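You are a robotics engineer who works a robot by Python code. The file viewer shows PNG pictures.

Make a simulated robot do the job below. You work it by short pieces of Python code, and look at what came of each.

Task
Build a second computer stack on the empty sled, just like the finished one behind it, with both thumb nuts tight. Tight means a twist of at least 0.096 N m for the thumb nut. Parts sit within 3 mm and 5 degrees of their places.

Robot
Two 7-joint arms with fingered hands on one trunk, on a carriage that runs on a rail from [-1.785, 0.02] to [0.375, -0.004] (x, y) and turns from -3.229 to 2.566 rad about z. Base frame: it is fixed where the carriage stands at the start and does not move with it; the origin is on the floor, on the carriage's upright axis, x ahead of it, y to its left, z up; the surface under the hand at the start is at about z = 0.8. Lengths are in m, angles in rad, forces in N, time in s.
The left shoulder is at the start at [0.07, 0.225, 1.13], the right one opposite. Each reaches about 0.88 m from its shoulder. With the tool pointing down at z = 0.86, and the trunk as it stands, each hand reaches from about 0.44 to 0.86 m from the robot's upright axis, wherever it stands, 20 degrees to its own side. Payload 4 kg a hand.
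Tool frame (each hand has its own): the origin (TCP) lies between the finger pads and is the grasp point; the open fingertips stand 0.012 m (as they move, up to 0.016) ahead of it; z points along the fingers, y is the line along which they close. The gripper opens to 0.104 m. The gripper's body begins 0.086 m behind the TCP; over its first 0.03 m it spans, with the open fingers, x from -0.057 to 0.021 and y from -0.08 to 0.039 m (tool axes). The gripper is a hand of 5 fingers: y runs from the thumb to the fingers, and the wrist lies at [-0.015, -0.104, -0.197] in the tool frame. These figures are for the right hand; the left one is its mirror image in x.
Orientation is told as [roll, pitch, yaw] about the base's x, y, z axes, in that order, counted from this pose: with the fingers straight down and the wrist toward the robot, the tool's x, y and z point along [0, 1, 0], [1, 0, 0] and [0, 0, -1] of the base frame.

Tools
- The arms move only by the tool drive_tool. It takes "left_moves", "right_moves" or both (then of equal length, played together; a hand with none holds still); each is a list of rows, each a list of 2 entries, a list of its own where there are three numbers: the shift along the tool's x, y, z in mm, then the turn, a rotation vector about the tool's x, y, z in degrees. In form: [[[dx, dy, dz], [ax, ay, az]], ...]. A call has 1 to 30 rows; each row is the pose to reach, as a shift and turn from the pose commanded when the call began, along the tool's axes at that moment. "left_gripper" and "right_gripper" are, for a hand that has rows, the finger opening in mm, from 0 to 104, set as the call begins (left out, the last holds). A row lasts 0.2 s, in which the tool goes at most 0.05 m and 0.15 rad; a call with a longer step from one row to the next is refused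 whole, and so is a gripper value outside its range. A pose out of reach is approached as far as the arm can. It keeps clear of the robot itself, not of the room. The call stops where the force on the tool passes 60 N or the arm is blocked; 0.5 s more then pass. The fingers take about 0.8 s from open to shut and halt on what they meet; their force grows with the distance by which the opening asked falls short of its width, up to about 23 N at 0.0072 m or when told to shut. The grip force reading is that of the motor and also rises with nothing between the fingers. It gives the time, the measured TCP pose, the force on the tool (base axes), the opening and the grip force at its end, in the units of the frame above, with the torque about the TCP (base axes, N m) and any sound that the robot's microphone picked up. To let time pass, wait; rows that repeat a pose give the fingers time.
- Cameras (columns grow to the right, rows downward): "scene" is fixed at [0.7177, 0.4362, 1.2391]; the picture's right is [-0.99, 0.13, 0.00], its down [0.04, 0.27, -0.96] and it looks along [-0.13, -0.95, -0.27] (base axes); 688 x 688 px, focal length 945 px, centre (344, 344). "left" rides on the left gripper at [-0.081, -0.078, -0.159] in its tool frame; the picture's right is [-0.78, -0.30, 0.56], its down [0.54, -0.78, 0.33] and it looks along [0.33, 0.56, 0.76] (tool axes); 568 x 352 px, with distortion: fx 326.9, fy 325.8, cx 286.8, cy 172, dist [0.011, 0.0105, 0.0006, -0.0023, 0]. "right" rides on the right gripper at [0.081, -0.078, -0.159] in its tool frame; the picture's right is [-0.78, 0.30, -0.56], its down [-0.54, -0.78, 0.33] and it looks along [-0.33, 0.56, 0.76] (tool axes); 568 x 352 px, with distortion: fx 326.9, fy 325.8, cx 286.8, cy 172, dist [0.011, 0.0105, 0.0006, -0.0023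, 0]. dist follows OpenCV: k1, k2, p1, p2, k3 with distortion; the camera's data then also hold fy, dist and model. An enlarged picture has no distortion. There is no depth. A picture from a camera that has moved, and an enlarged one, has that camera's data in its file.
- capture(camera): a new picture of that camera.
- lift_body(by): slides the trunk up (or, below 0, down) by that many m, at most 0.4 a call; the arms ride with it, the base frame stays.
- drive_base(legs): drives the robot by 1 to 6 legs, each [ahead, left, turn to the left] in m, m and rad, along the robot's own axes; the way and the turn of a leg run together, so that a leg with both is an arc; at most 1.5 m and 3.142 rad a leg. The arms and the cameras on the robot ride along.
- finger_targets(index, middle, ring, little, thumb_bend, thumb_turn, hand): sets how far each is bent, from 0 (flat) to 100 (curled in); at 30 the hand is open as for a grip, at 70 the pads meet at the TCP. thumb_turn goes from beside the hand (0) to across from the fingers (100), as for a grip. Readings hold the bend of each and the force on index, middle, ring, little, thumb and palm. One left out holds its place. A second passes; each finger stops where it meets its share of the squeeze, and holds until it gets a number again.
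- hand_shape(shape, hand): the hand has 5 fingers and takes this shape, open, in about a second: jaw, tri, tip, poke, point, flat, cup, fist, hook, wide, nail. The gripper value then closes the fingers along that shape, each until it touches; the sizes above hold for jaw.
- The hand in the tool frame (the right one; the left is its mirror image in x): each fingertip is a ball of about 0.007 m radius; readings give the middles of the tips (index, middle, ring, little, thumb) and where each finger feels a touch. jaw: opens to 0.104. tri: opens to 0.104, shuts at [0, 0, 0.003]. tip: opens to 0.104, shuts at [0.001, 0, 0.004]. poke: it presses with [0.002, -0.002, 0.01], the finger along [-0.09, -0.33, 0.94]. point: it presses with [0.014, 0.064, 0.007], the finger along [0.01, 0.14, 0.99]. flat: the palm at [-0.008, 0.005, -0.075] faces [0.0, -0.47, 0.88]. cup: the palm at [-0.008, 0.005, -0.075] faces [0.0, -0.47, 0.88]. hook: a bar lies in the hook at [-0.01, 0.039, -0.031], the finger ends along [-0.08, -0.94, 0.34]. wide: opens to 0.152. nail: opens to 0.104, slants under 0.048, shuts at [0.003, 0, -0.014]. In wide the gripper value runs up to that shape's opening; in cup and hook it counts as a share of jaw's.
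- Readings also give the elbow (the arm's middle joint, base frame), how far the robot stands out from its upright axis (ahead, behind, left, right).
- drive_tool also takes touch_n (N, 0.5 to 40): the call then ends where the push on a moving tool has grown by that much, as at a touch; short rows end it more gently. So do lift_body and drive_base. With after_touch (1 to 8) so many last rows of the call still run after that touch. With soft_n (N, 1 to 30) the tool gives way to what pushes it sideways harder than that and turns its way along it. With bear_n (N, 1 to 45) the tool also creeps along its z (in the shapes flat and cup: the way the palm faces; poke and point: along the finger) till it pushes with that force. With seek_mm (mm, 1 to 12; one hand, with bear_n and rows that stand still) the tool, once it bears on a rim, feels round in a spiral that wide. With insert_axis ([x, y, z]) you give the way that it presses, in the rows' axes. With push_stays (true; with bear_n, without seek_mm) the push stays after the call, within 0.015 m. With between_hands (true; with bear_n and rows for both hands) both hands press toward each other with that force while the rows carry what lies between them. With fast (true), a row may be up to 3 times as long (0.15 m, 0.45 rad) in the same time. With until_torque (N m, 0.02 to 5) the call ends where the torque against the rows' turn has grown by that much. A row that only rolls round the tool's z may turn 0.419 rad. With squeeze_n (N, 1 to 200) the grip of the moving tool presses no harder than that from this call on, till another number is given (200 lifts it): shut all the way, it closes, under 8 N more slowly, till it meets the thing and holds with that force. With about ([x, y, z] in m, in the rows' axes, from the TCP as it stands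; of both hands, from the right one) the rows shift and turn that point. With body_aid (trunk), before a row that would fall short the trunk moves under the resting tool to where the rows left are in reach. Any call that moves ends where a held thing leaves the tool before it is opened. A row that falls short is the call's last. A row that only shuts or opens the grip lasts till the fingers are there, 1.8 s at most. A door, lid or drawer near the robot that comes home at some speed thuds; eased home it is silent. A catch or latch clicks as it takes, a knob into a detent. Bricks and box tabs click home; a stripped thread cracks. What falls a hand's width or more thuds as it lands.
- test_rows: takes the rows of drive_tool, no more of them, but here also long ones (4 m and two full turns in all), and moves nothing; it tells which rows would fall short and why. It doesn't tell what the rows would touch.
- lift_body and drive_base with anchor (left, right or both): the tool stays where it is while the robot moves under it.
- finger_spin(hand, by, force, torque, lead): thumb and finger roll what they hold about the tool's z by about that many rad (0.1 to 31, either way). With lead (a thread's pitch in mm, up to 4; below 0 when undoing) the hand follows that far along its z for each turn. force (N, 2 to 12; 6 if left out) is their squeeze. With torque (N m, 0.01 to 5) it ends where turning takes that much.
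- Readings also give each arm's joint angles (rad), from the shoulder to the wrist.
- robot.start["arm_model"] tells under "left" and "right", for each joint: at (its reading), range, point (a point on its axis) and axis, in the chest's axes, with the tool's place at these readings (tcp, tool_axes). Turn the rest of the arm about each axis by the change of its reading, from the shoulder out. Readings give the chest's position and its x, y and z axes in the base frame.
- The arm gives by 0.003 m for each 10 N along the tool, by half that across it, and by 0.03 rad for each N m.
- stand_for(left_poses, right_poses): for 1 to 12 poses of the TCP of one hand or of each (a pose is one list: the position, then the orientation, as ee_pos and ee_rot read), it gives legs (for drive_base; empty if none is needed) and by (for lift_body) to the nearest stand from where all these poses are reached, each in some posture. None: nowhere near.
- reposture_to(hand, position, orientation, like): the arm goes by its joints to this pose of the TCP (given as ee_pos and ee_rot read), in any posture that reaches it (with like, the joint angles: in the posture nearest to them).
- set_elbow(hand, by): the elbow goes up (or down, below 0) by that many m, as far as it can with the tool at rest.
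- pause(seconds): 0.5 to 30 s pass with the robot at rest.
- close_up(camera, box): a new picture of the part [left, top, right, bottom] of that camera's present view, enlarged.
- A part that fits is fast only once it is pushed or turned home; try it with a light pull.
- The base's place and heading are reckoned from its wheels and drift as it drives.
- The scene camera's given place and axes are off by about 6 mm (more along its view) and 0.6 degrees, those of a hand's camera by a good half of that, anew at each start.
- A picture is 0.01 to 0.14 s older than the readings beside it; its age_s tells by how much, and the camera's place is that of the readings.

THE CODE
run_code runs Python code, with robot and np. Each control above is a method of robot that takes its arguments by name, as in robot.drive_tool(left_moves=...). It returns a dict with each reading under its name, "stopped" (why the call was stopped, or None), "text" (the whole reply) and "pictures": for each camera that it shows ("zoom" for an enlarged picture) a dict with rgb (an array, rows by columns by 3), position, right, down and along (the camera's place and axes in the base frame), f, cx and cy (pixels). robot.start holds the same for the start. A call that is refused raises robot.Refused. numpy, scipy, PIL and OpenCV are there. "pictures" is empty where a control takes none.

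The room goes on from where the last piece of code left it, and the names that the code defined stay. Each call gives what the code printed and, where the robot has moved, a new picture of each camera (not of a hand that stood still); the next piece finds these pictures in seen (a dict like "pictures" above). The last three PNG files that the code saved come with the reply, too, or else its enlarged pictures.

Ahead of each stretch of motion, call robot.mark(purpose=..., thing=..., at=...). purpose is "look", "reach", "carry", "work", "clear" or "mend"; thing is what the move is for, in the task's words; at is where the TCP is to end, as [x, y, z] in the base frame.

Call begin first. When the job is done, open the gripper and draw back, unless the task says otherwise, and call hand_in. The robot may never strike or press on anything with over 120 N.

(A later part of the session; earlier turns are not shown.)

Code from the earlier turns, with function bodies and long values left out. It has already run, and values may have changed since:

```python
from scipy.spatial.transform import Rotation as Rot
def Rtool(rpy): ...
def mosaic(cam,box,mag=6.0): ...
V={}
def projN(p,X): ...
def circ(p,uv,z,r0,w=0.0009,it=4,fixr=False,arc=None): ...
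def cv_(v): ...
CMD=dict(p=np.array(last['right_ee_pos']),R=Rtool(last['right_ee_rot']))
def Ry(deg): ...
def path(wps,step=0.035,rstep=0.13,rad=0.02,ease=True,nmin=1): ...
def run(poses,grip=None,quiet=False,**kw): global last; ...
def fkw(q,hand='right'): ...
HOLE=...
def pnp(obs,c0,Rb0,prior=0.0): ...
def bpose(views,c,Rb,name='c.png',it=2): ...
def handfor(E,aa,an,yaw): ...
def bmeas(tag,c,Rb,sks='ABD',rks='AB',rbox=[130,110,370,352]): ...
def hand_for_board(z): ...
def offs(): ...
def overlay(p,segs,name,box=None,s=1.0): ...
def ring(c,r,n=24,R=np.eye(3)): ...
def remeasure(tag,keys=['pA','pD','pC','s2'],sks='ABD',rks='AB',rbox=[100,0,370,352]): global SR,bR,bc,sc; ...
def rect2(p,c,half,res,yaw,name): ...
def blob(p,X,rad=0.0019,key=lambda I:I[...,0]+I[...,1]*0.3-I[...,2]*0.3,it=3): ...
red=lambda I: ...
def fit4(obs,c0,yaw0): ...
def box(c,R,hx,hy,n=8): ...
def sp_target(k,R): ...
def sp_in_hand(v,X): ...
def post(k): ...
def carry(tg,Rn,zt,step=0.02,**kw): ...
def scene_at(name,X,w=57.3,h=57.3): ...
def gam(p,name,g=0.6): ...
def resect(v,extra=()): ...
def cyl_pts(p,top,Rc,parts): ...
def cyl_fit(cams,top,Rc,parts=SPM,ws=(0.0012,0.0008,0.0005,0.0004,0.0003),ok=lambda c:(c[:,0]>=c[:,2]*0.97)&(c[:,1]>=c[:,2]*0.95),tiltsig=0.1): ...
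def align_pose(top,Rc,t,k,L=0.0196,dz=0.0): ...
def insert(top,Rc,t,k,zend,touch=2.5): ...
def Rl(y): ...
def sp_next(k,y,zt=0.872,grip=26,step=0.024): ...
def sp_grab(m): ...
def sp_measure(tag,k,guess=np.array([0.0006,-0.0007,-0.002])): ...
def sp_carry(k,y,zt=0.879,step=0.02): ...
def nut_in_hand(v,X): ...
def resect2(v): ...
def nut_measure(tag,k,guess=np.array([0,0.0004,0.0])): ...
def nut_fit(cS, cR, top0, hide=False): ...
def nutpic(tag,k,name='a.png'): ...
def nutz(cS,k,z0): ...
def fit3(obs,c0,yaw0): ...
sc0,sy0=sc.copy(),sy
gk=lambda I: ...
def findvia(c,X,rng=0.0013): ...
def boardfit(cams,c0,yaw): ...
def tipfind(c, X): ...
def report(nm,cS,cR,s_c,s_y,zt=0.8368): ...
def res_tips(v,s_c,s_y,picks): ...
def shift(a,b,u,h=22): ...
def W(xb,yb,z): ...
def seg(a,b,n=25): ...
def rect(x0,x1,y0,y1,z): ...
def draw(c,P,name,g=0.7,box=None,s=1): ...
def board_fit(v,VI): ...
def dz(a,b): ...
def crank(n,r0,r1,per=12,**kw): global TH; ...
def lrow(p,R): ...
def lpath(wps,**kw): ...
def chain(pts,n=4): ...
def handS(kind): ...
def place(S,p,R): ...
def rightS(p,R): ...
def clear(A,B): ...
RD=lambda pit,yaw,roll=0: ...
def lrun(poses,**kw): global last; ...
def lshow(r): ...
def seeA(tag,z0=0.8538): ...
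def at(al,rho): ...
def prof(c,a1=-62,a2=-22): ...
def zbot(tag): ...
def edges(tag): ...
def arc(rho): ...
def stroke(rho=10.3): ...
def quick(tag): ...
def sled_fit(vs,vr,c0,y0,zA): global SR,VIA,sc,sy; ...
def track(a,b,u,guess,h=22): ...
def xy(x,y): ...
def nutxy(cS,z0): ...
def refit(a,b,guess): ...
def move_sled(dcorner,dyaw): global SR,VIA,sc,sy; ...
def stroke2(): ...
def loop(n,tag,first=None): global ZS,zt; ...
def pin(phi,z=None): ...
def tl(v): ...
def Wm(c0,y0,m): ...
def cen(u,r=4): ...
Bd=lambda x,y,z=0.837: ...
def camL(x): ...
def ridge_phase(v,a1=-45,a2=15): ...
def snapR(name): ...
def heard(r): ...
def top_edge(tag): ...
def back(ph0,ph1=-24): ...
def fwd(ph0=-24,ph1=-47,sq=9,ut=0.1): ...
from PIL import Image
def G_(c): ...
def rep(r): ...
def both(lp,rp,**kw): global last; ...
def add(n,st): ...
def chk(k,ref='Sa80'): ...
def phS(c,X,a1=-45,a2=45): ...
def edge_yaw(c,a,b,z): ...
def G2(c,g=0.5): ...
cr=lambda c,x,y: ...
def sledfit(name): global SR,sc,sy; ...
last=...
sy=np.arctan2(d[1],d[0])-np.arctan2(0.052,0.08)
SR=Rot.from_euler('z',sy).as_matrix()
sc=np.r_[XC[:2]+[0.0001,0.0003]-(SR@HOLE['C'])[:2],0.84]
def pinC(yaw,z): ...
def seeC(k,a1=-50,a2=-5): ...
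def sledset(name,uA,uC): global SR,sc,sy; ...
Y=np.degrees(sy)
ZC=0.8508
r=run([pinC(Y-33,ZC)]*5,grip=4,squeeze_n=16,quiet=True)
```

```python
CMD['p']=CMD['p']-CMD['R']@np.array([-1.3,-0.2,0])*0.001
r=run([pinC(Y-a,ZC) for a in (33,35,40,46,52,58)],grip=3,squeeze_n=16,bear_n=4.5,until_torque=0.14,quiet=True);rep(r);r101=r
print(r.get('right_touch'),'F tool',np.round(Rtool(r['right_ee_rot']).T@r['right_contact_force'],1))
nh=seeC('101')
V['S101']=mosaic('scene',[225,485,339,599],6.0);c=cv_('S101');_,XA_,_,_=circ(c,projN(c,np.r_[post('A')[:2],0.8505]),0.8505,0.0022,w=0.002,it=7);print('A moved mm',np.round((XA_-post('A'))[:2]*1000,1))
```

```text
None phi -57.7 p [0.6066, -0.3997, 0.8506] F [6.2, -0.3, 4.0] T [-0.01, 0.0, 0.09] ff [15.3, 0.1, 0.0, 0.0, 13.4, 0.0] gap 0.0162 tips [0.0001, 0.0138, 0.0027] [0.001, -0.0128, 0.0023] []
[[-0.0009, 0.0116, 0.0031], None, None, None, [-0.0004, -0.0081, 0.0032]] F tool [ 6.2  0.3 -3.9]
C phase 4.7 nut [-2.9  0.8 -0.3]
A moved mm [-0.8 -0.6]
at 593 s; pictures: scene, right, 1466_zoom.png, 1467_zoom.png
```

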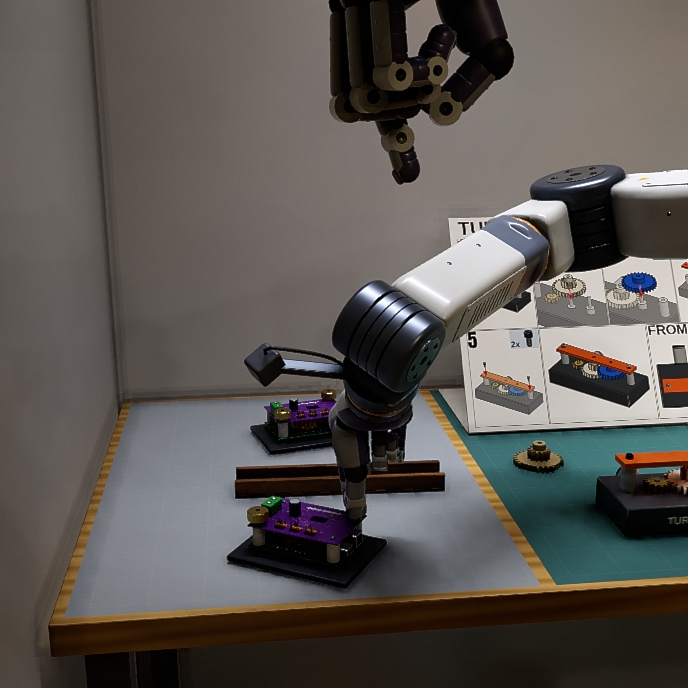

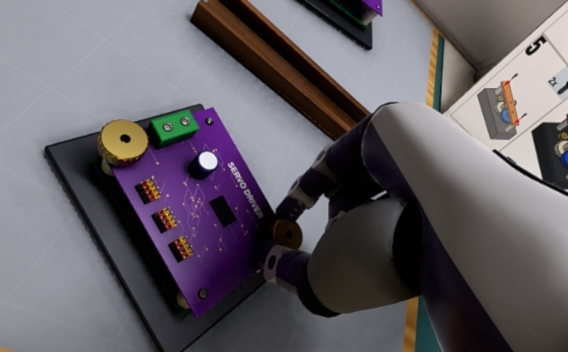

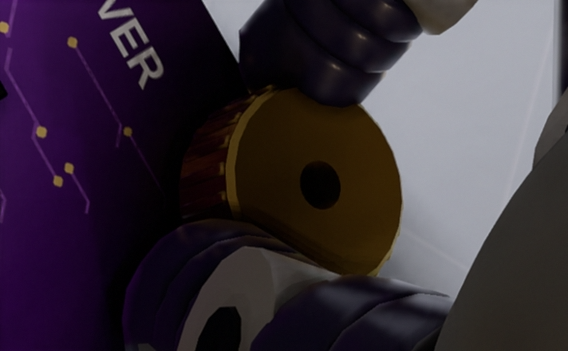

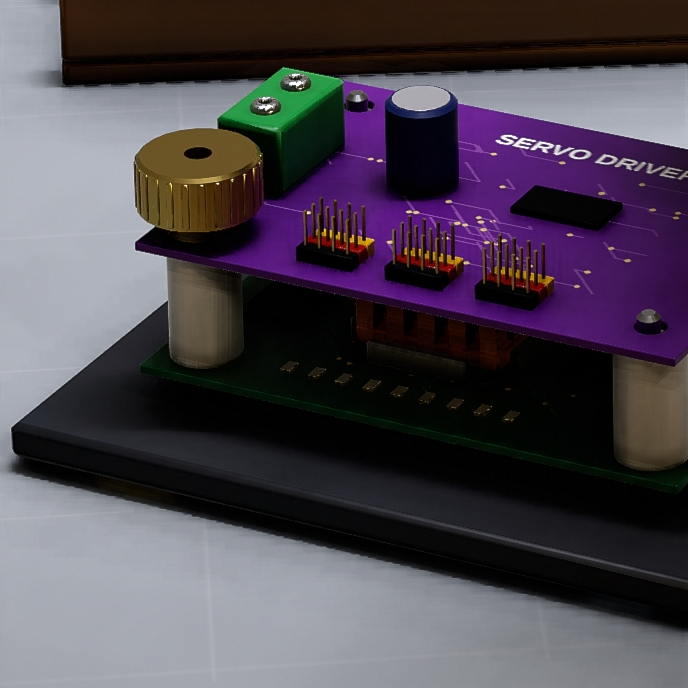

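```python
CMD['p']=CMD['p']+[0,0,-0.0025]   # the downward push let the commanded height creep
r=run([pinC(Y-a,ZC) for a in (57,50,43,39,39)],grip=20,quiet=True);rep(r)
nh=seeC('102')
```

```text
None phi -38.8 p [0.6023, -0.3996, 0.8493] F [-0.8, 0.0, -0.4] T [0.01, -0.01, 0.02] ff [0.4, 0.0, 0.1, 0.0, 0.7, 0.1] gap 0.0232 tips [0.0005, 0.0164, 0.0023] [0.0006, -0.0156, 0.0014] []
C phase 5.0 nut [ 0.3 -0.1 -0.8]
at 594 s; pictures: scene, right, 1470_zoom.png
```

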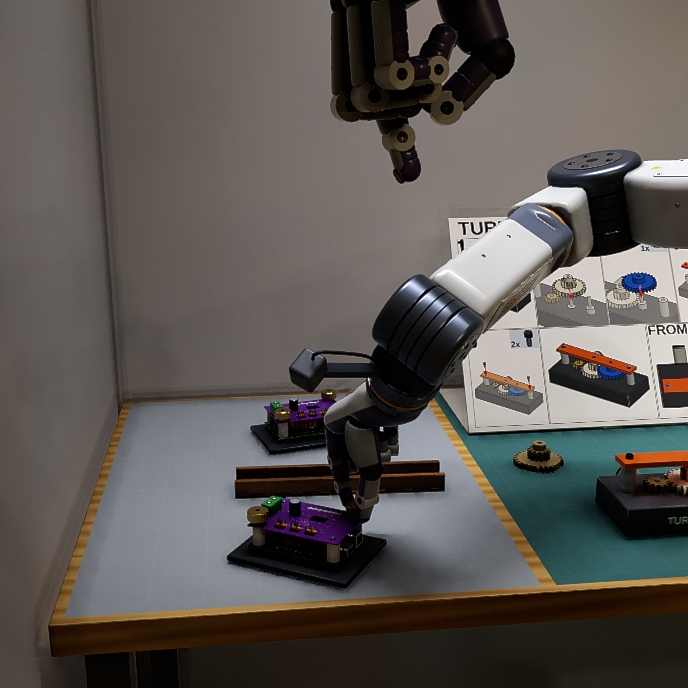

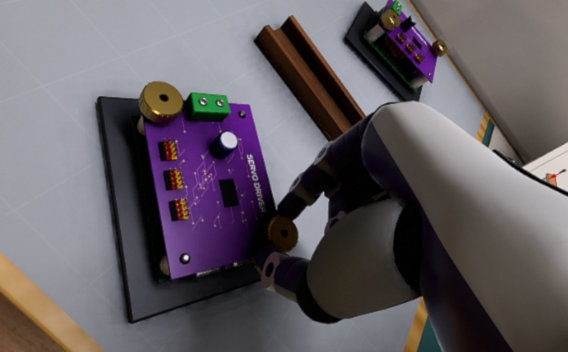

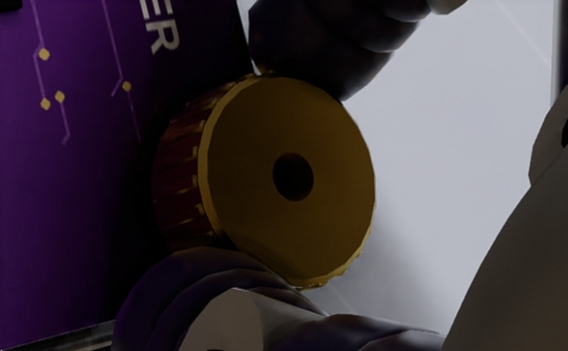

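```python
CMD['p']=CMD['p']-CMD['R']@np.array([-0.4,0,0])*0.001
r=run([pinC(Y-a,ZC) for a in (39,39,39,39,39,43,47,51,54)],grip=2,squeeze_n=21,bear_n=4,until_torque=0.15,quiet=True);rep(r);r103=r
print(r.get('right_touch'),'F tool',np.round(Rtool(r['right_ee_rot']).T@r['right_contact_force'],1))
nh=seeC('103')
V['S103']=mosaic('scene',[225,485,339,599],6.0);c=cv_('S103');_,XA_,_,_=circ(c,projN(c,np.r_[post('A')[:2],0.8505]),0.8505,0.0022,w=0.002,it=7);print('A moved mm',np.round((XA_-post('A'))[:2]*1000,1))
```

```text
None phi -53.7 p [0.6029, -0.3989, 0.8495] F [3.6, -0.9, 3.2] T [0.0, -0.02, 0.11] ff [21.3, 0.1, 0.0, 0.0, 20.1, 0.0] gap 0.0178 tips [0.0006, 0.0154, 0.0023] [-0.0029, -0.0127, 0.0024] []
[[-0.0003, 0.0107, 0.0031], None, None, None, [-0.0013, -0.0094, 0.0024]] F tool [ 3.5  1.1 -3.2]
C phase 4.7 nut [-1.3  0.9 -1. ]
A moved mm [-0.8 -0.6]
at 597 s; pictures: scene, right, 1473_zoom.png, 1474_zoom.png
```

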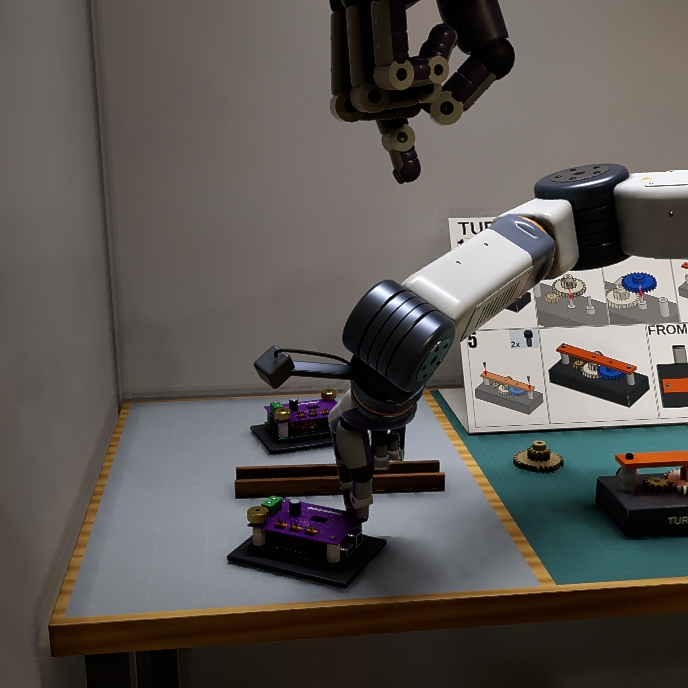

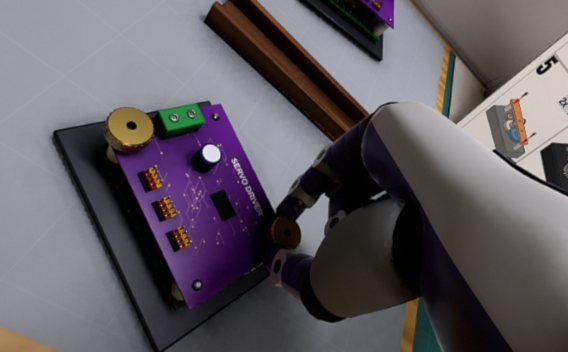

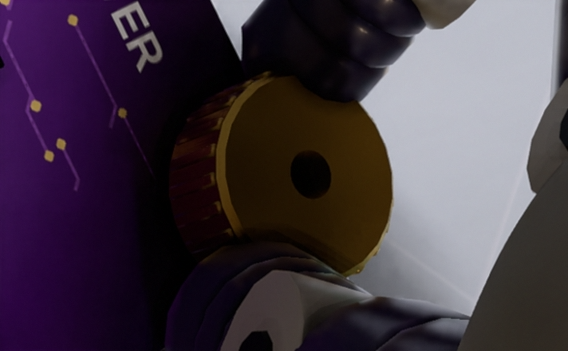

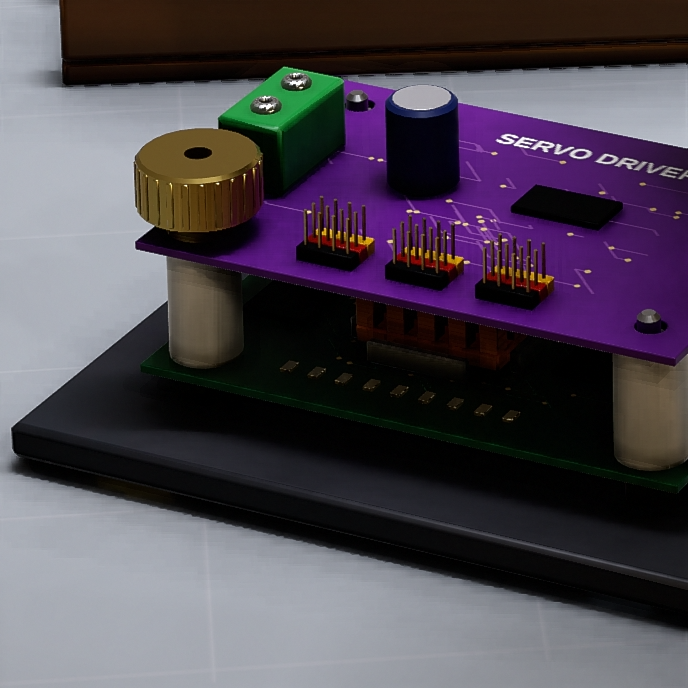

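```python
r=run([pinC(Y-a,ZC) for a in (58,61)],bear_n=4,until_torque=0.06,quiet=True);rep(r);r104=r
print(r.get('right_touch'),'F tool',np.round(Rtool(r['right_ee_rot']).T@r['right_contact_force'],1))
nh=seeC('104')
V['S104']=mosaic('scene',[225,485,339,599],6.0);c=cv_('S104');_,XA_,_,_=circ(c,projN(c,np.r_[post('A')[:2],0.8505]),0.8505,0.0022,w=0.002,it=7);print('A moved mm',np.round((XA_-post('A'))[:2]*1000,1))
```

```text
None phi -60.8 p [0.6031, -0.3987, 0.8471] F [3.0, 1.8, 0.3] T [0.02, -0.01, 0.01] ff [0.1, 0.0, 0.0, 0.0, 0.1, 0.0] gap 0.0176 tips [0.0056, 0.0026, -0.0008] [0.003, -0.0016, -0.0017] []
None F tool [ 2.9 -2.  -0.3]
C phase 5.2 nut [ 0.9  2.3 -3.6]
A moved mm [21047.4  -161.8]
at 598 s; pictures: scene, right, 1477_zoom.png, 1478_zoom.png
```

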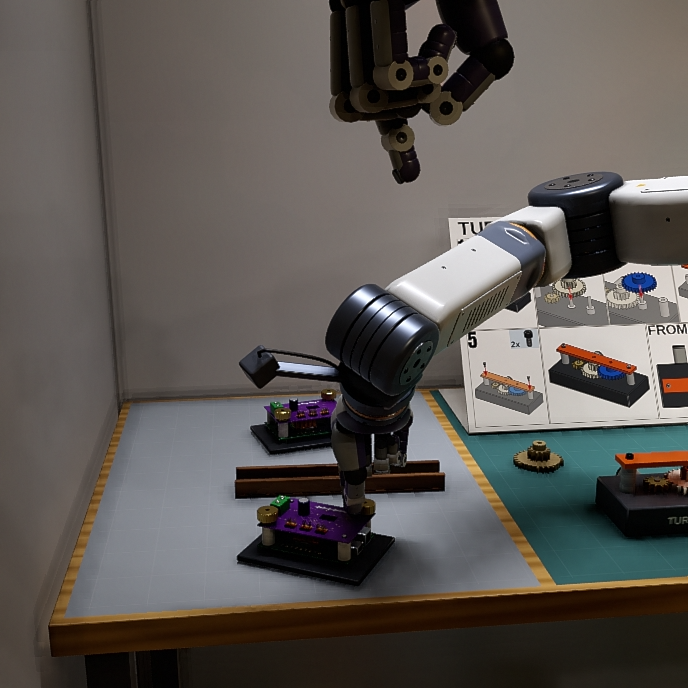

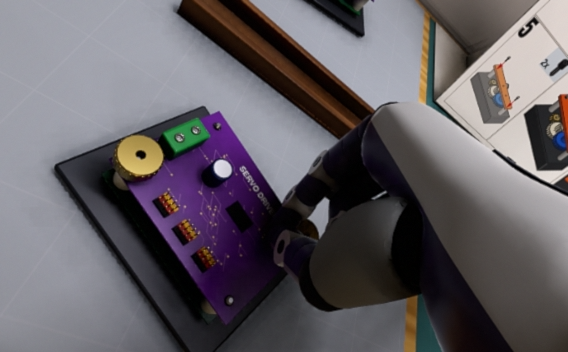

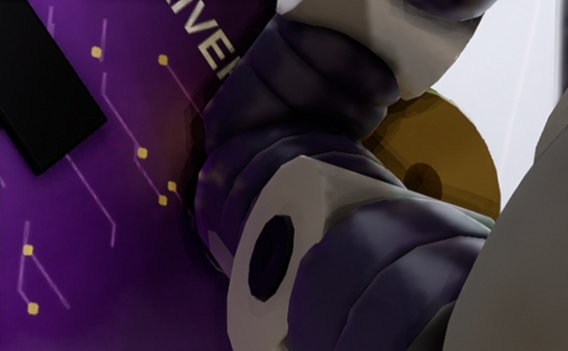

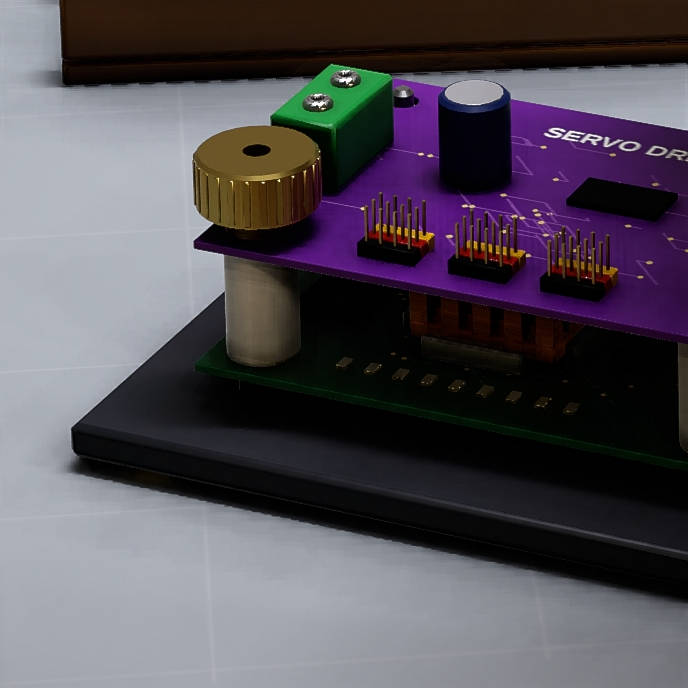

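```python
robot.mark(purpose="clear", thing="thumb nut", at=[0.61,-0.398,0.872])
CMD['p']=np.array(last['right_ee_pos'])+[0,0,-0.002];CMD['R']=Rtool(last['right_ee_rot']);pc,Rc_=CMD['p'].copy(),CMD['R'].copy()
r=run([(pc+[0.002,0.001,0.005],Rc_),(pc+[0.003,0.002,0.015],Rc_),(pc+[0.008,0.002,0.025],Ry(-89)),(pc+[0.022,0.002,0.029],Ry(-82))],quiet=True);rep(r)
V['S105']=mosaic('scene',[215,470,415,605],6.0);cS=cv_('S105');Image.fromarray(G_(cS)).save('b.png')
```

```text
stopped in row 3 (right hand): the held thing left the tool; the commanded pose is now the measured one phi -60.6 p [0.6062, -0.3989, 0.855] F [1.1, 0.5, 0.9] T [0.03, -0.03, -0.02] ff [0.0, 0.0, 0.1, 0.0, 0.1, 0.0] gap 0.0 tips [0.0018, 0.0041, 0.0033] [-0.0012, -0.0038, 0.0019] []
at 599 s; pictures: scene, right, b.png
```

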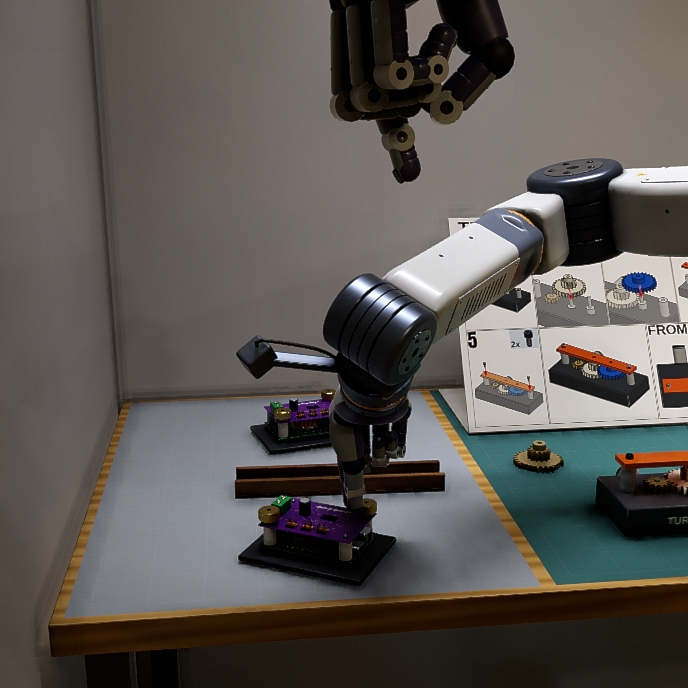

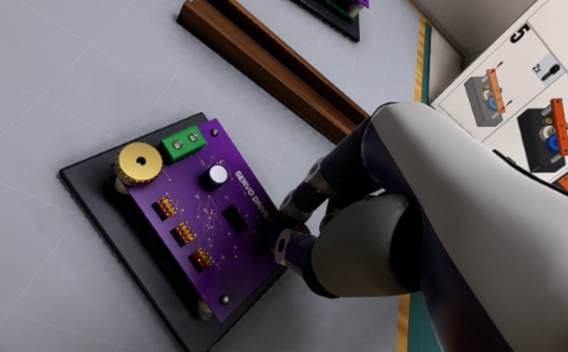

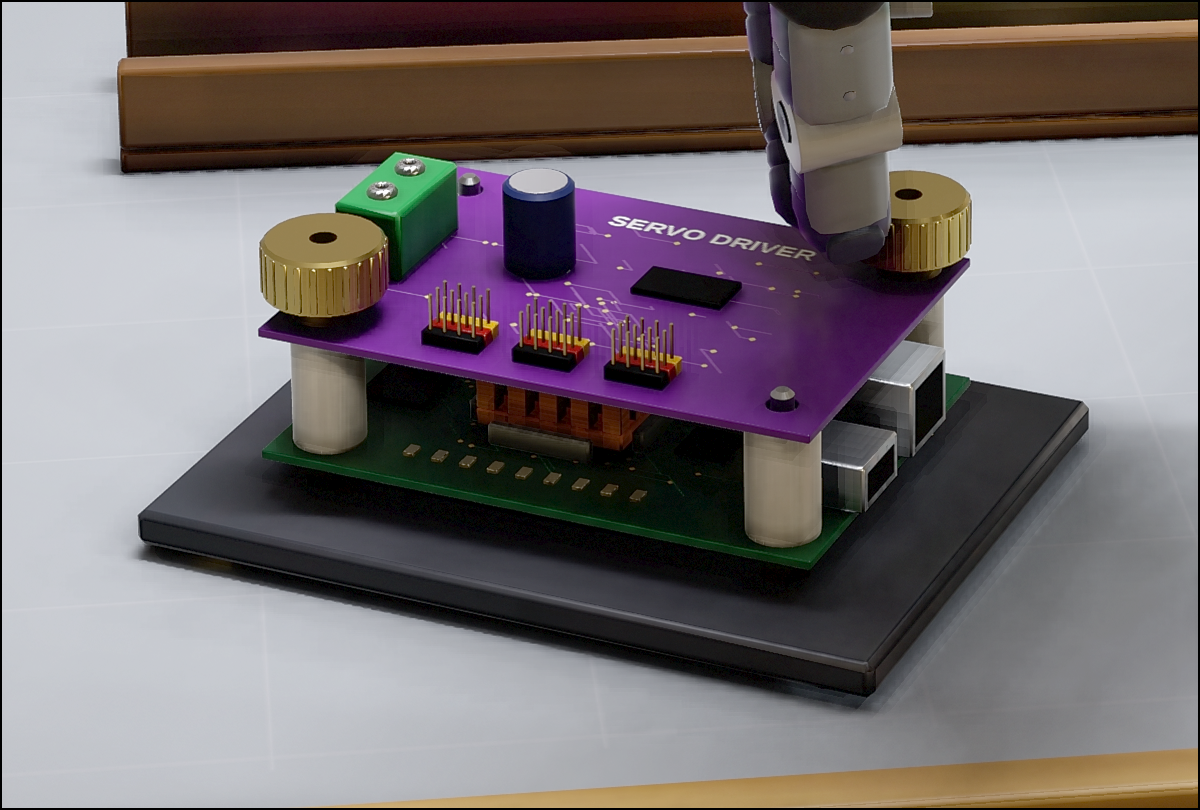

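```python
sledset('S105',(322,237),(908,193))
CMD['p']=np.array(last['right_ee_pos']);CMD['R']=Rtool(last['right_ee_rot']);pc,Rc_=CMD['p'].copy(),CMD['R'].copy()
robot.mark(purpose="reach", thing="thumb nut", at=[float(post('A')[0]),float(post('A')[1]),0.859])
r=run(path([(pc+[0.006,0,0.02],Ry(-90)),pin(-32,0.873)],step=0.028,rad=0.012),quiet=True);rep(r)
if not r['stopped']:
    r=run([pin(-31,z) for z in (0.872,0.868,0.863,0.860,0.8595)],grip=22,quiet=True);rep(r)
    nh=chk('106','Sa106')
```

```text
span 0.0954 A [ 0.6874 -0.399   0.8505] C [ 0.592  -0.4025  0.8502] yaw -30.9 from start mm [-22.8  -4.2] deg -10.8 knurl on sled A 5.6 C 2.7
None phi -32.2 p [0.6859, -0.3985, 0.8745] F [-0.3, -0.6, 0.7] T [0.01, 0.01, -0.02] ff [0.1, 0.0, 0.1, 0.0, 0.1, 0.0] gap 0.0 tips [0.0023, 0.0019, 0.003] [-0.0064, -0.0016, 0.0014] []
None phi -31.2 p [0.6853, -0.3978, 0.8601] F [-0.3, 0.8, 0.1] T [-0.01, 0.03, -0.01] ff [0.0, 0.0, 0.0, 0.1, 0.1, 0.0] gap 0.0236 tips [0.0002, 0.0179, 0.0038] [-0.0013, -0.0188, 0.0023] []
phase 4.6 nut [0.5 1.9 9.6] [838.14, 839.56, 840.84, 841.44, 850.0, 851.14] board/plate [[0.02, -0.02], [0.06, -0.01]]
at 603 s; pictures: scene, right, 1488_zoom.png, 1489_zoom.png
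```

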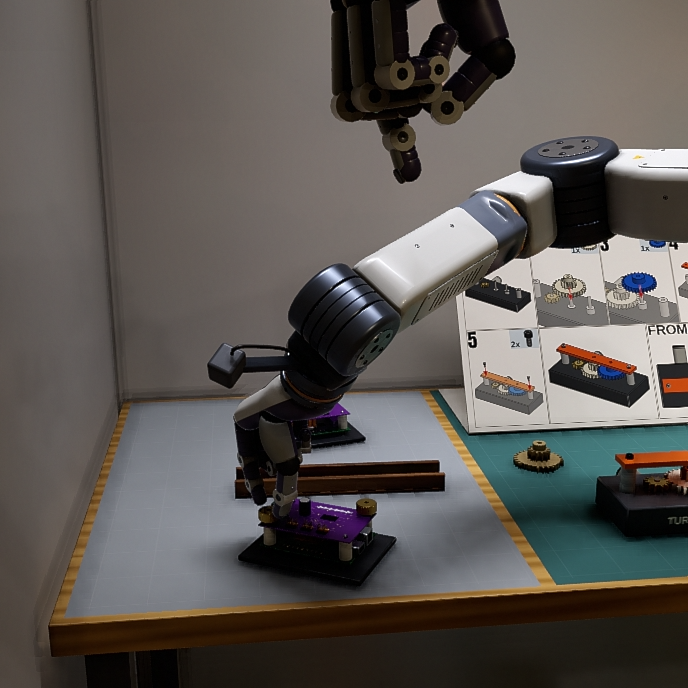

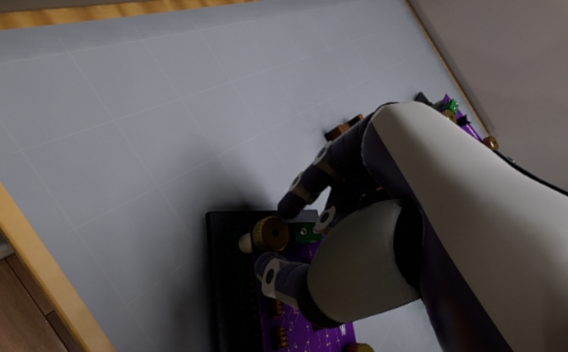

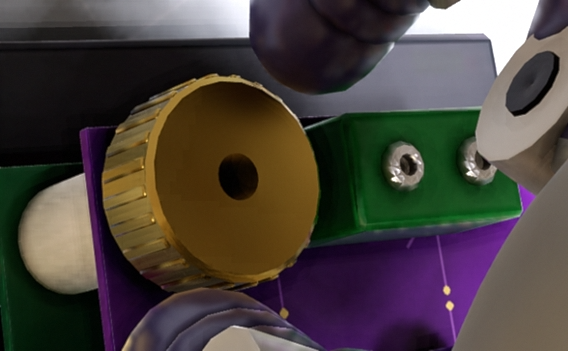

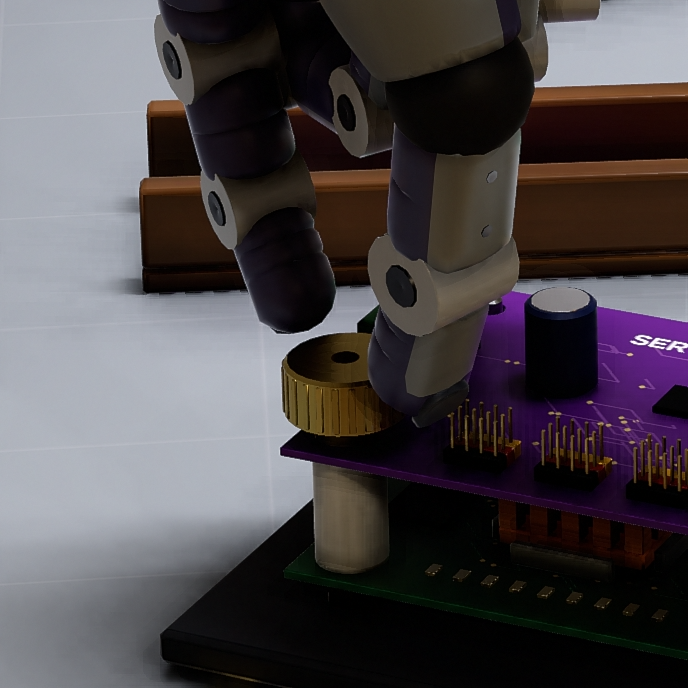

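```python
CMD['p']=CMD['p']-CMD['R']@np.array([0.1,2.1,0])*0.001
ZP=0.8503
r=run([pin(-32,0.857),pin(-32,0.853),pin(-32),pin(-32)],quiet=True);rep(r)
nh=chk('107','Sa106')
```

```text
None phi -32.2 p [0.6873, -0.4007, 0.8516] F [0.2, 0.5, -0.3] T [-0.02, 0.06, 0.04] ff [0.0, 0.0, 0.0, 0.0, 0.2, 0.1] gap 0.0246 tips [0.0002, 0.0179, 0.0038] [-0.0005, -0.02, 0.0035] []
phase 4.8 nut [ 0.9 -0.5  1.2] [838.14, 839.56, 840.44, 841.46, 850.0, 851.08] board/plate [[0.02, -0.11], [0.09, 0.01]]
at 604 s; pictures: scene, right, 1492_zoom.png, 1493_zoom.png
```

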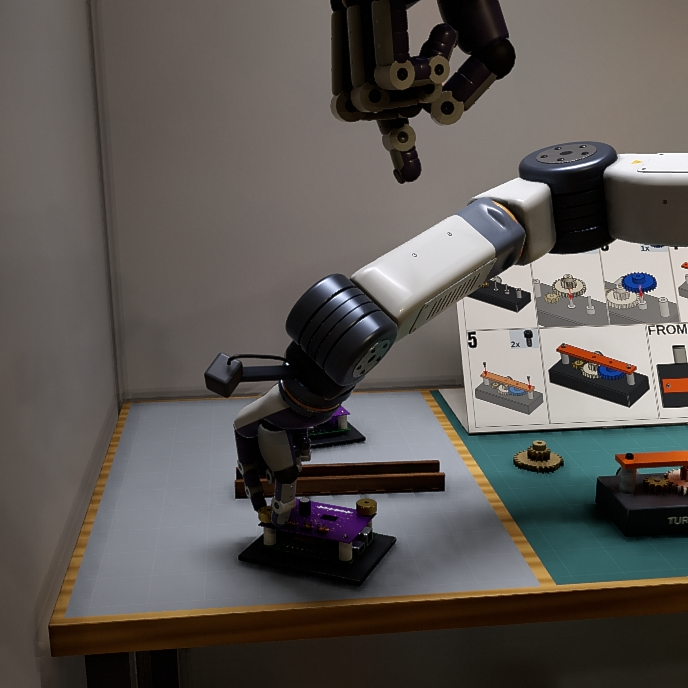

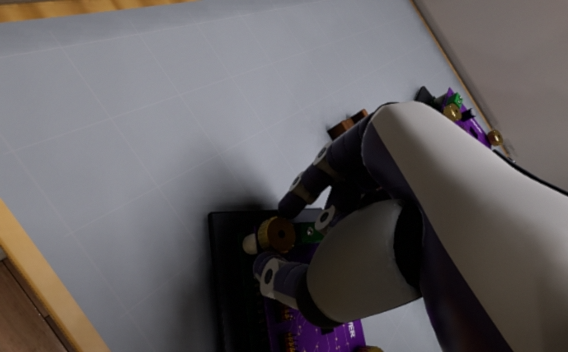

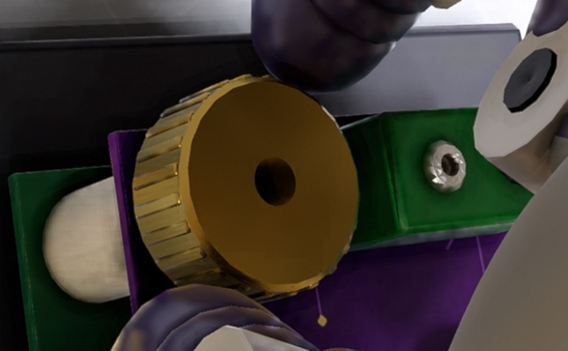

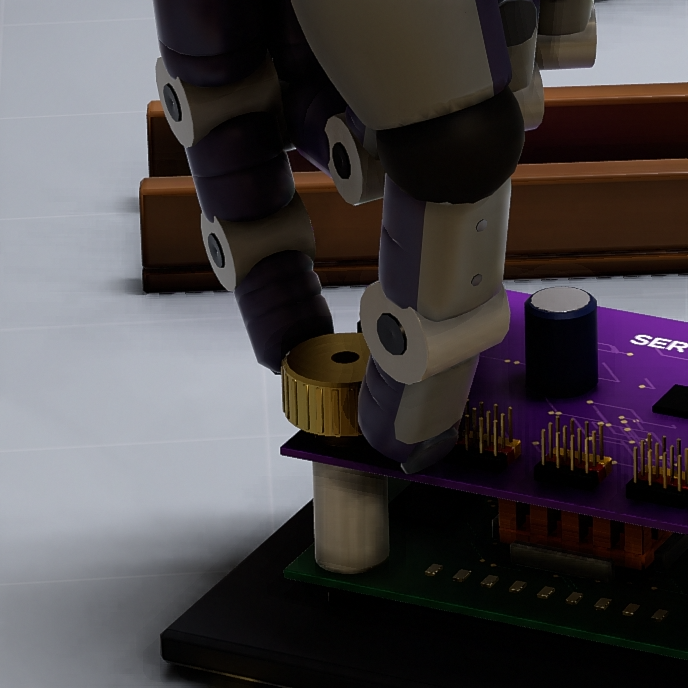

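```python
robot.mark(purpose="work", thing="thumb nut", at=[float(post('A')[0]),float(post('A')[1]),0.850])
ZP=0.8494
r=run([pin(-a) for a in (32,32,32,32,32,36,41,46,50)],grip=2,squeeze_n=21,bear_n=4,until_torque=0.15,quiet=True);rep(r);r108=r
print(r.get('right_touch'),'F tool',np.round(Rtool(r['right_ee_rot']).T@r['right_contact_force'],1))
if r['right_torque'][2]>=0.105 and r['right_finger forces'][0]>8 and r['right_finger forces'][4]>8:
    CMD['p']=np.array(r['right_ee_pos'])-[0,0,0 if r['stopped'] else 0.001];CMD['R']=Rtool(r['right_ee_rot']);pc,Rc_=CMD['p'].copy(),CMD['R'].copy()
    yw=np.degrees(r['right_ee_rot'][2])
    robot.mark(purpose="clear", thing="thumb nut", at=(pc+[0,0,0.016]).tolist())
    r=run([(pc,Rc_),(pc+[0,0,0.001],Ry(yw+3)),(pc+[0,0,0.006],Ry(yw+7)),(pc+[0,0,0.016],Ry(yw+10))],grip=24,quiet=True);rep(r)
V['S108']=mosaic('scene',[215,470,415,605],6.0);cS=cv_('S108');Image.fromarray(G_(cS)).save('b.png')
```

```text
None phi -50.1 p [0.6877, -0.3984, 0.8415] F [5.3, 2.8, 3.9] T [0.0, 0.0, 0.01] ff [0.9, 0.0, 0.0, 0.0, 0.0, 0.0] gap 0.0001 tips [0.002, 0.0, 0.0012] [-0.0023, -0.0039, 0.0027] ['heard: snap']
[[-0.0035, 0.009, -0.0089], None, None, None, None] F tool [ 5.7 -1.9 -3.9]
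at 608 s; pictures: scene, right, b.png
```

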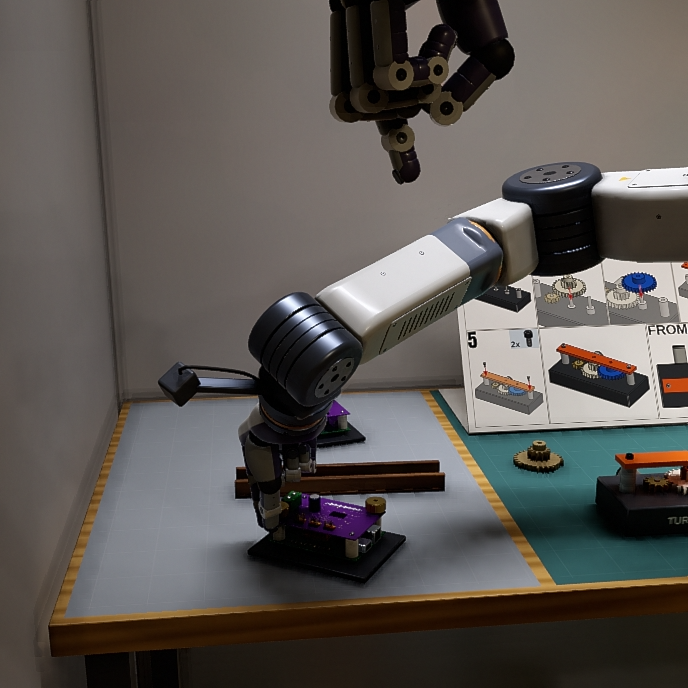

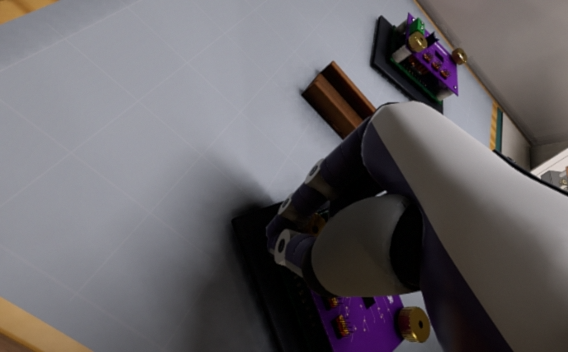

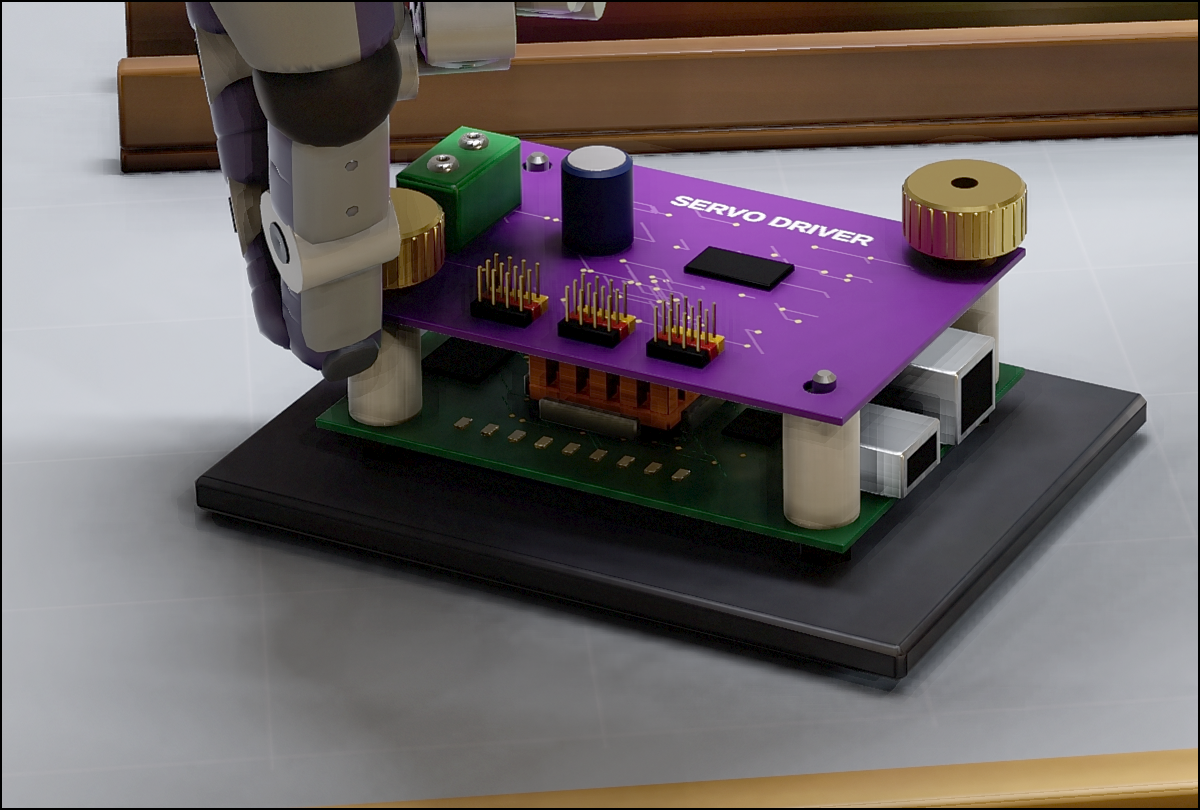

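```python
print([k for k in V if k.startswith('Sa') and 28<=int(''.join(ch for ch in k if ch.isdigit()) or 0)<=51])
for k in ['30','31','33','35','36','37','38','39','40','41','42','43','44','45','46','51']:
    s=''
    if 'Ra'+k in V:
        st=V['Ra'+k]['st']
        try: s+='t %.1f Tz %.2f phase %s '%(st['time_s'],st['right_torque'][2],ridge_phase('Ra'+k,-50,-5)[:2])+str(heard(st))+' '+str(st['stopped'])
        except Exception as e: s+=str(e)
    if 'Sa'+k in V and 'Sa43' in V:
        c=cv_('Sa43');P43=np.array([0.6993,-0.403,0]);R43=Rot.from_euler('z',-38.46,degrees=True).as_matrix()
        f=lambda xb,yb,z:P43+R43@np.array([xb-40,yb-26,0])*0.001+[0,0,z]
        try: s+=' | purple %s green %s plate %s'%tuple(np.round(shift(c,cv_('Sa'+k),projN(c,X),h=14),2).tolist() for X in (f(47,33,0.837),f(47,33,0.8125),f(60,47,0.805)))
        except Exception as e: s+=' '+str(e)
    print(k,s)
print(V['Ra42']['st']['text'][-600:])
```

```text
['Sa28', 'Sa29', 'Sa31', 'Sa33', 'Sa35', 'Sa38', 'Sa39', 'Sa41', 'Sa43', 'Sa46', 'Sa51']
30 t 421.5 Tz 0.06 phase (5.3, 2.0) [] None
31 t 424.0 Tz 0.12 phase (4.8, 2.0) [] None | purple [-0.55, 0.71] green [-0.05, 0.08] plate [-0.06, 0.01]
33 t 426.7 Tz -0.03 phase (5.5, 2.0) [] None | purple [-0.39, -0.02] green [-0.21, 0.0] plate [-0.04, 0.02]
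35 t 429.0 Tz 0.00 phase (5.8, 1.9) ['heard: pop'] None | purple [-0.09, 0.48] green [-0.06, 0.09] plate [-0.03, 0.01]
36 t 429.9 Tz 0.01 phase (5.4, 2.1) ['heard: snap'] None
37 t 431.3 Tz 0.03 phase (5.1, 2.1) ['heard: pop'] None
38 t 433.3 Tz 0.12 phase (5.3, 2.4) ['heard: snap'] None | purple [-0.24, 0.16] green [-0.01, 0.05] plate [-0.02, 0.02]
39 t 435.3 Tz 0.05 phase (5.5, 1.9) [] None | purple [-0.22, 0.4] green [-0.03, 0.06] plate [-0.04, 0.01]
40 t 438.2 Tz -0.05 phase (5.3, 2.0) [] None
41 t 442.4 Tz 0.11 phase (4.9, 0.3) [] None | purple [-0.11, 0.01] green [0.0, -0.04] plate [0.0, -0.02]
42 t 450.8 Tz -0.03 phase (8.1, 2.3) [] None
43 t 457.6 Tz 0.00 phase (8.4, 1.9) [] None | purple [0.01, -0.01] green [-0.0, 0.0] plate [0.0, -0.03]
44 t 459.8 Tz 0.02 phase (8.4, 2.1) [] None
45 t 462.3 Tz 0.02 phase (10.1, 2.1) [] None
46 t 463.5 Tz 0.05 phase (9.7, 2.0) [] None | purple [-0.07, 0.02] green [0.04, -0.0] plate [-0.0, -0.06]
51 t 467.3 Tz 0.03 phase (9.5, 1.8) [] None | purple [0.08, -0.17] green [0.05, -0.06] plate [-0.05, -0.07]
ertips: [[0.0012, 0.0108, 0.0026], [-0.0074, -0.0029, -0.0585], [-0.0255, -0.0043, -0.0651], [-0.0357, -0.0054, -0.0701], [0.0007, -0.0107, 0.0027]]
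right_touch: [[0.0006, 0.0104, 0.0027], -, -, -, [0.0008, -0.0088, 0.0015]]
right_joint angles: [1.442, 0.25, -1.658, 1.326, 0.909, -1.735, 2.054]
right_elbow: [0.401, -0.4548, 1.0933]
trunk travel left (down, up): [-0.634, 0.306]
robot x, y, heading: [0.1968, -0.0049, -0.521]
stands out: [0.677, 1.981, 0.306, 1.188]
chest position: [0.1962, -0.0034, 1.1383]
chest axes: [[0.8665, -0.4992, 0.0004], [0.4992, 0.8665, -0.0001], [-0.0003, 0.0003, 1.0]]
at 608 s; pictures: none, as the robot has not moved
```

```python
robot.mark(purpose="clear", thing="thumb nut", at=[0.69,-0.398,0.876])
CMD['p']=np.array(last['right_ee_pos'])+[-0.002,-0.001,-0.0012];CMD['R']=Rtool(last['right_ee_rot']);pc,Rc_=CMD['p'].copy(),CMD['R'].copy()
r=run([(pc+[0.005,0.002,0.002],Rc_),(pc+[0.010,0.004,0.008],Rc_),(pc+[0.012,0.004,0.021],Rc_),(pc+[0.010,0.003,0.033],Ry(-77)),(pc+[0.006,0.002,0.037],Ry(-72))],quiet=True);rep(r)
V['S109']=mosaic('scene',[215,470,420,605],6.0);cS=cv_('S109');Image.fromarray(G_(cS)).save('b.png')
```

```text
stopped in row 4 (right hand): the held thing left the tool; the commanded pose is now the measured one phi -50.1 p [0.6964, -0.3955, 0.8477] F [1.4, 3.1, 1.2] T [0.0, 0.01, 0.02] ff [0.1, 0.0, 0.0, 0.1, 0.0, 0.1] gap 0.0001 tips [0.0024, -0.0038, -0.0001] [-0.007, 0.0011, -0.0003] ['heard: pop']
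at 612 s; pictures: scene, right, b.png
```

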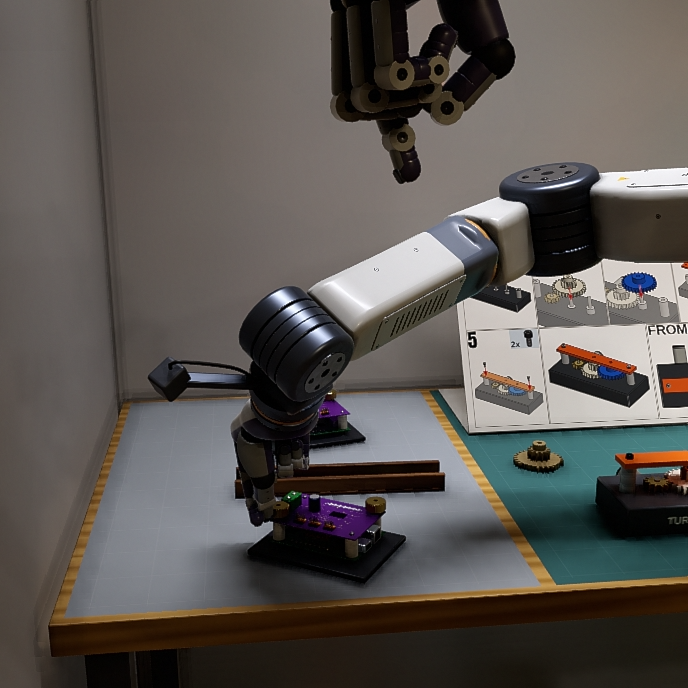

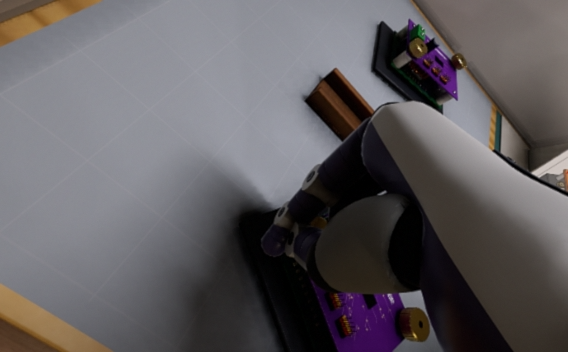

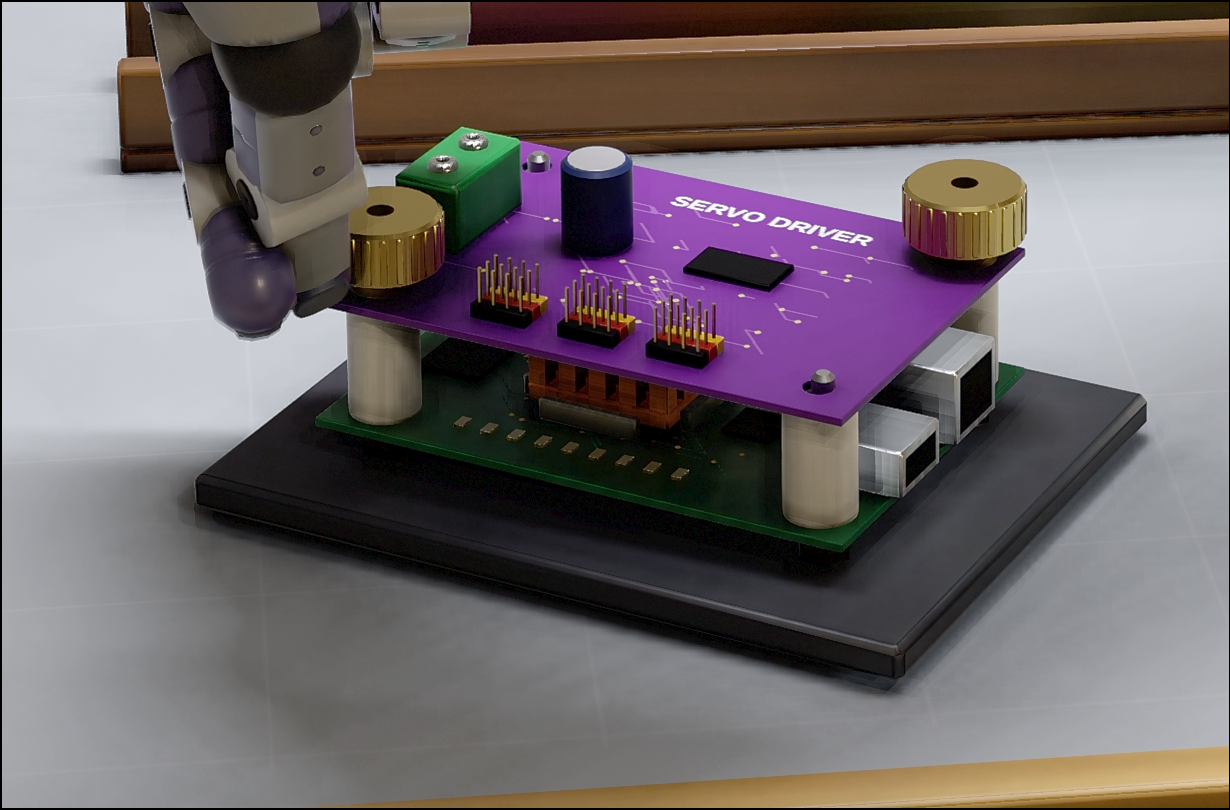

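```python
sledset('S109',(380,210),(964,182))
R0s=Rot.from_euler('z',sy0).as_matrix()
print('corner shifts mm',[round(np.linalg.norm(W(x,y,0)[:2]-(sc0+R0s@[x/1000,y/1000,0])[:2])*1000,1) for x in(-60,60) for y in(-47,47)])
print('start A',sc0+R0s@HOLE['A'],'start C',sc0+R0s@HOLE['C'])
```

```text
span 0.0954 A [ 0.6777 -0.408   0.8505] C [ 0.5823 -0.4056  0.8502] yaw -34.4 from start mm [-32.5 -10.2] deg -14.3 knurl on sled A 1.2 C 3.2
corner shifts mm [np.float64(37.1), np.float64(15.4), np.float64(53.0), np.float64(40.9)]
start A [ 0.7091 -0.3856  0.8419] start C [ 0.6161 -0.407   0.8419]
at 612 s; pictures: none, as the robot has not moved
```

```python
CMD['p']=np.array(last['right_ee_pos']);CMD['R']=Rtool(last['right_ee_rot']);pc,Rc_=CMD['p'].copy(),CMD['R'].copy()
print(phS(cv_('S109'),np.array([0.6777,-0.408,0.8505]),0,45),phS(cv_('S109'),np.array([0.6777,-0.408,0.8505]),-45,0))
r=run([(pc+[0.004,0.001,0.007],Rc_),(pc+[0.005,0.001,0.019],Ry(-78)),(pc+[0.003,0.0,0.029],Ry(-73)),(pc+[-0.002,-0.002,0.033],Ry(-68))],grip=7,quiet=True);rep(r)
V['S110']=mosaic('scene',[215,470,420,605],6.0);cS=cv_('S110');Image.fromarray(G_(cS)).save('b.png')
sledset('S110',(380,210),(964,182))
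```

```text
(10.5, 0.7) (12.5, 1.8)
None phi -33.5 p [0.6927, -0.4, 0.8786] F [0.3, -1.0, -0.8] T [0.0, 0.01, -0.02] ff [0.0, 0.0, 0.0, 0.0, 0.0, 0.0] gap 0.0055 tips [0.0006, 0.0105, 0.0053] [0.0008, -0.0104, 0.0027] []
span 0.0954 A [ 0.6777 -0.408   0.8505] C [ 0.5823 -0.4056  0.8502] yaw -34.5 from start mm [-32.5 -10.2] deg -14.4 knurl on sled A 6.0 C 3.2
at 617 s; pictures: scene, right, b.png
```

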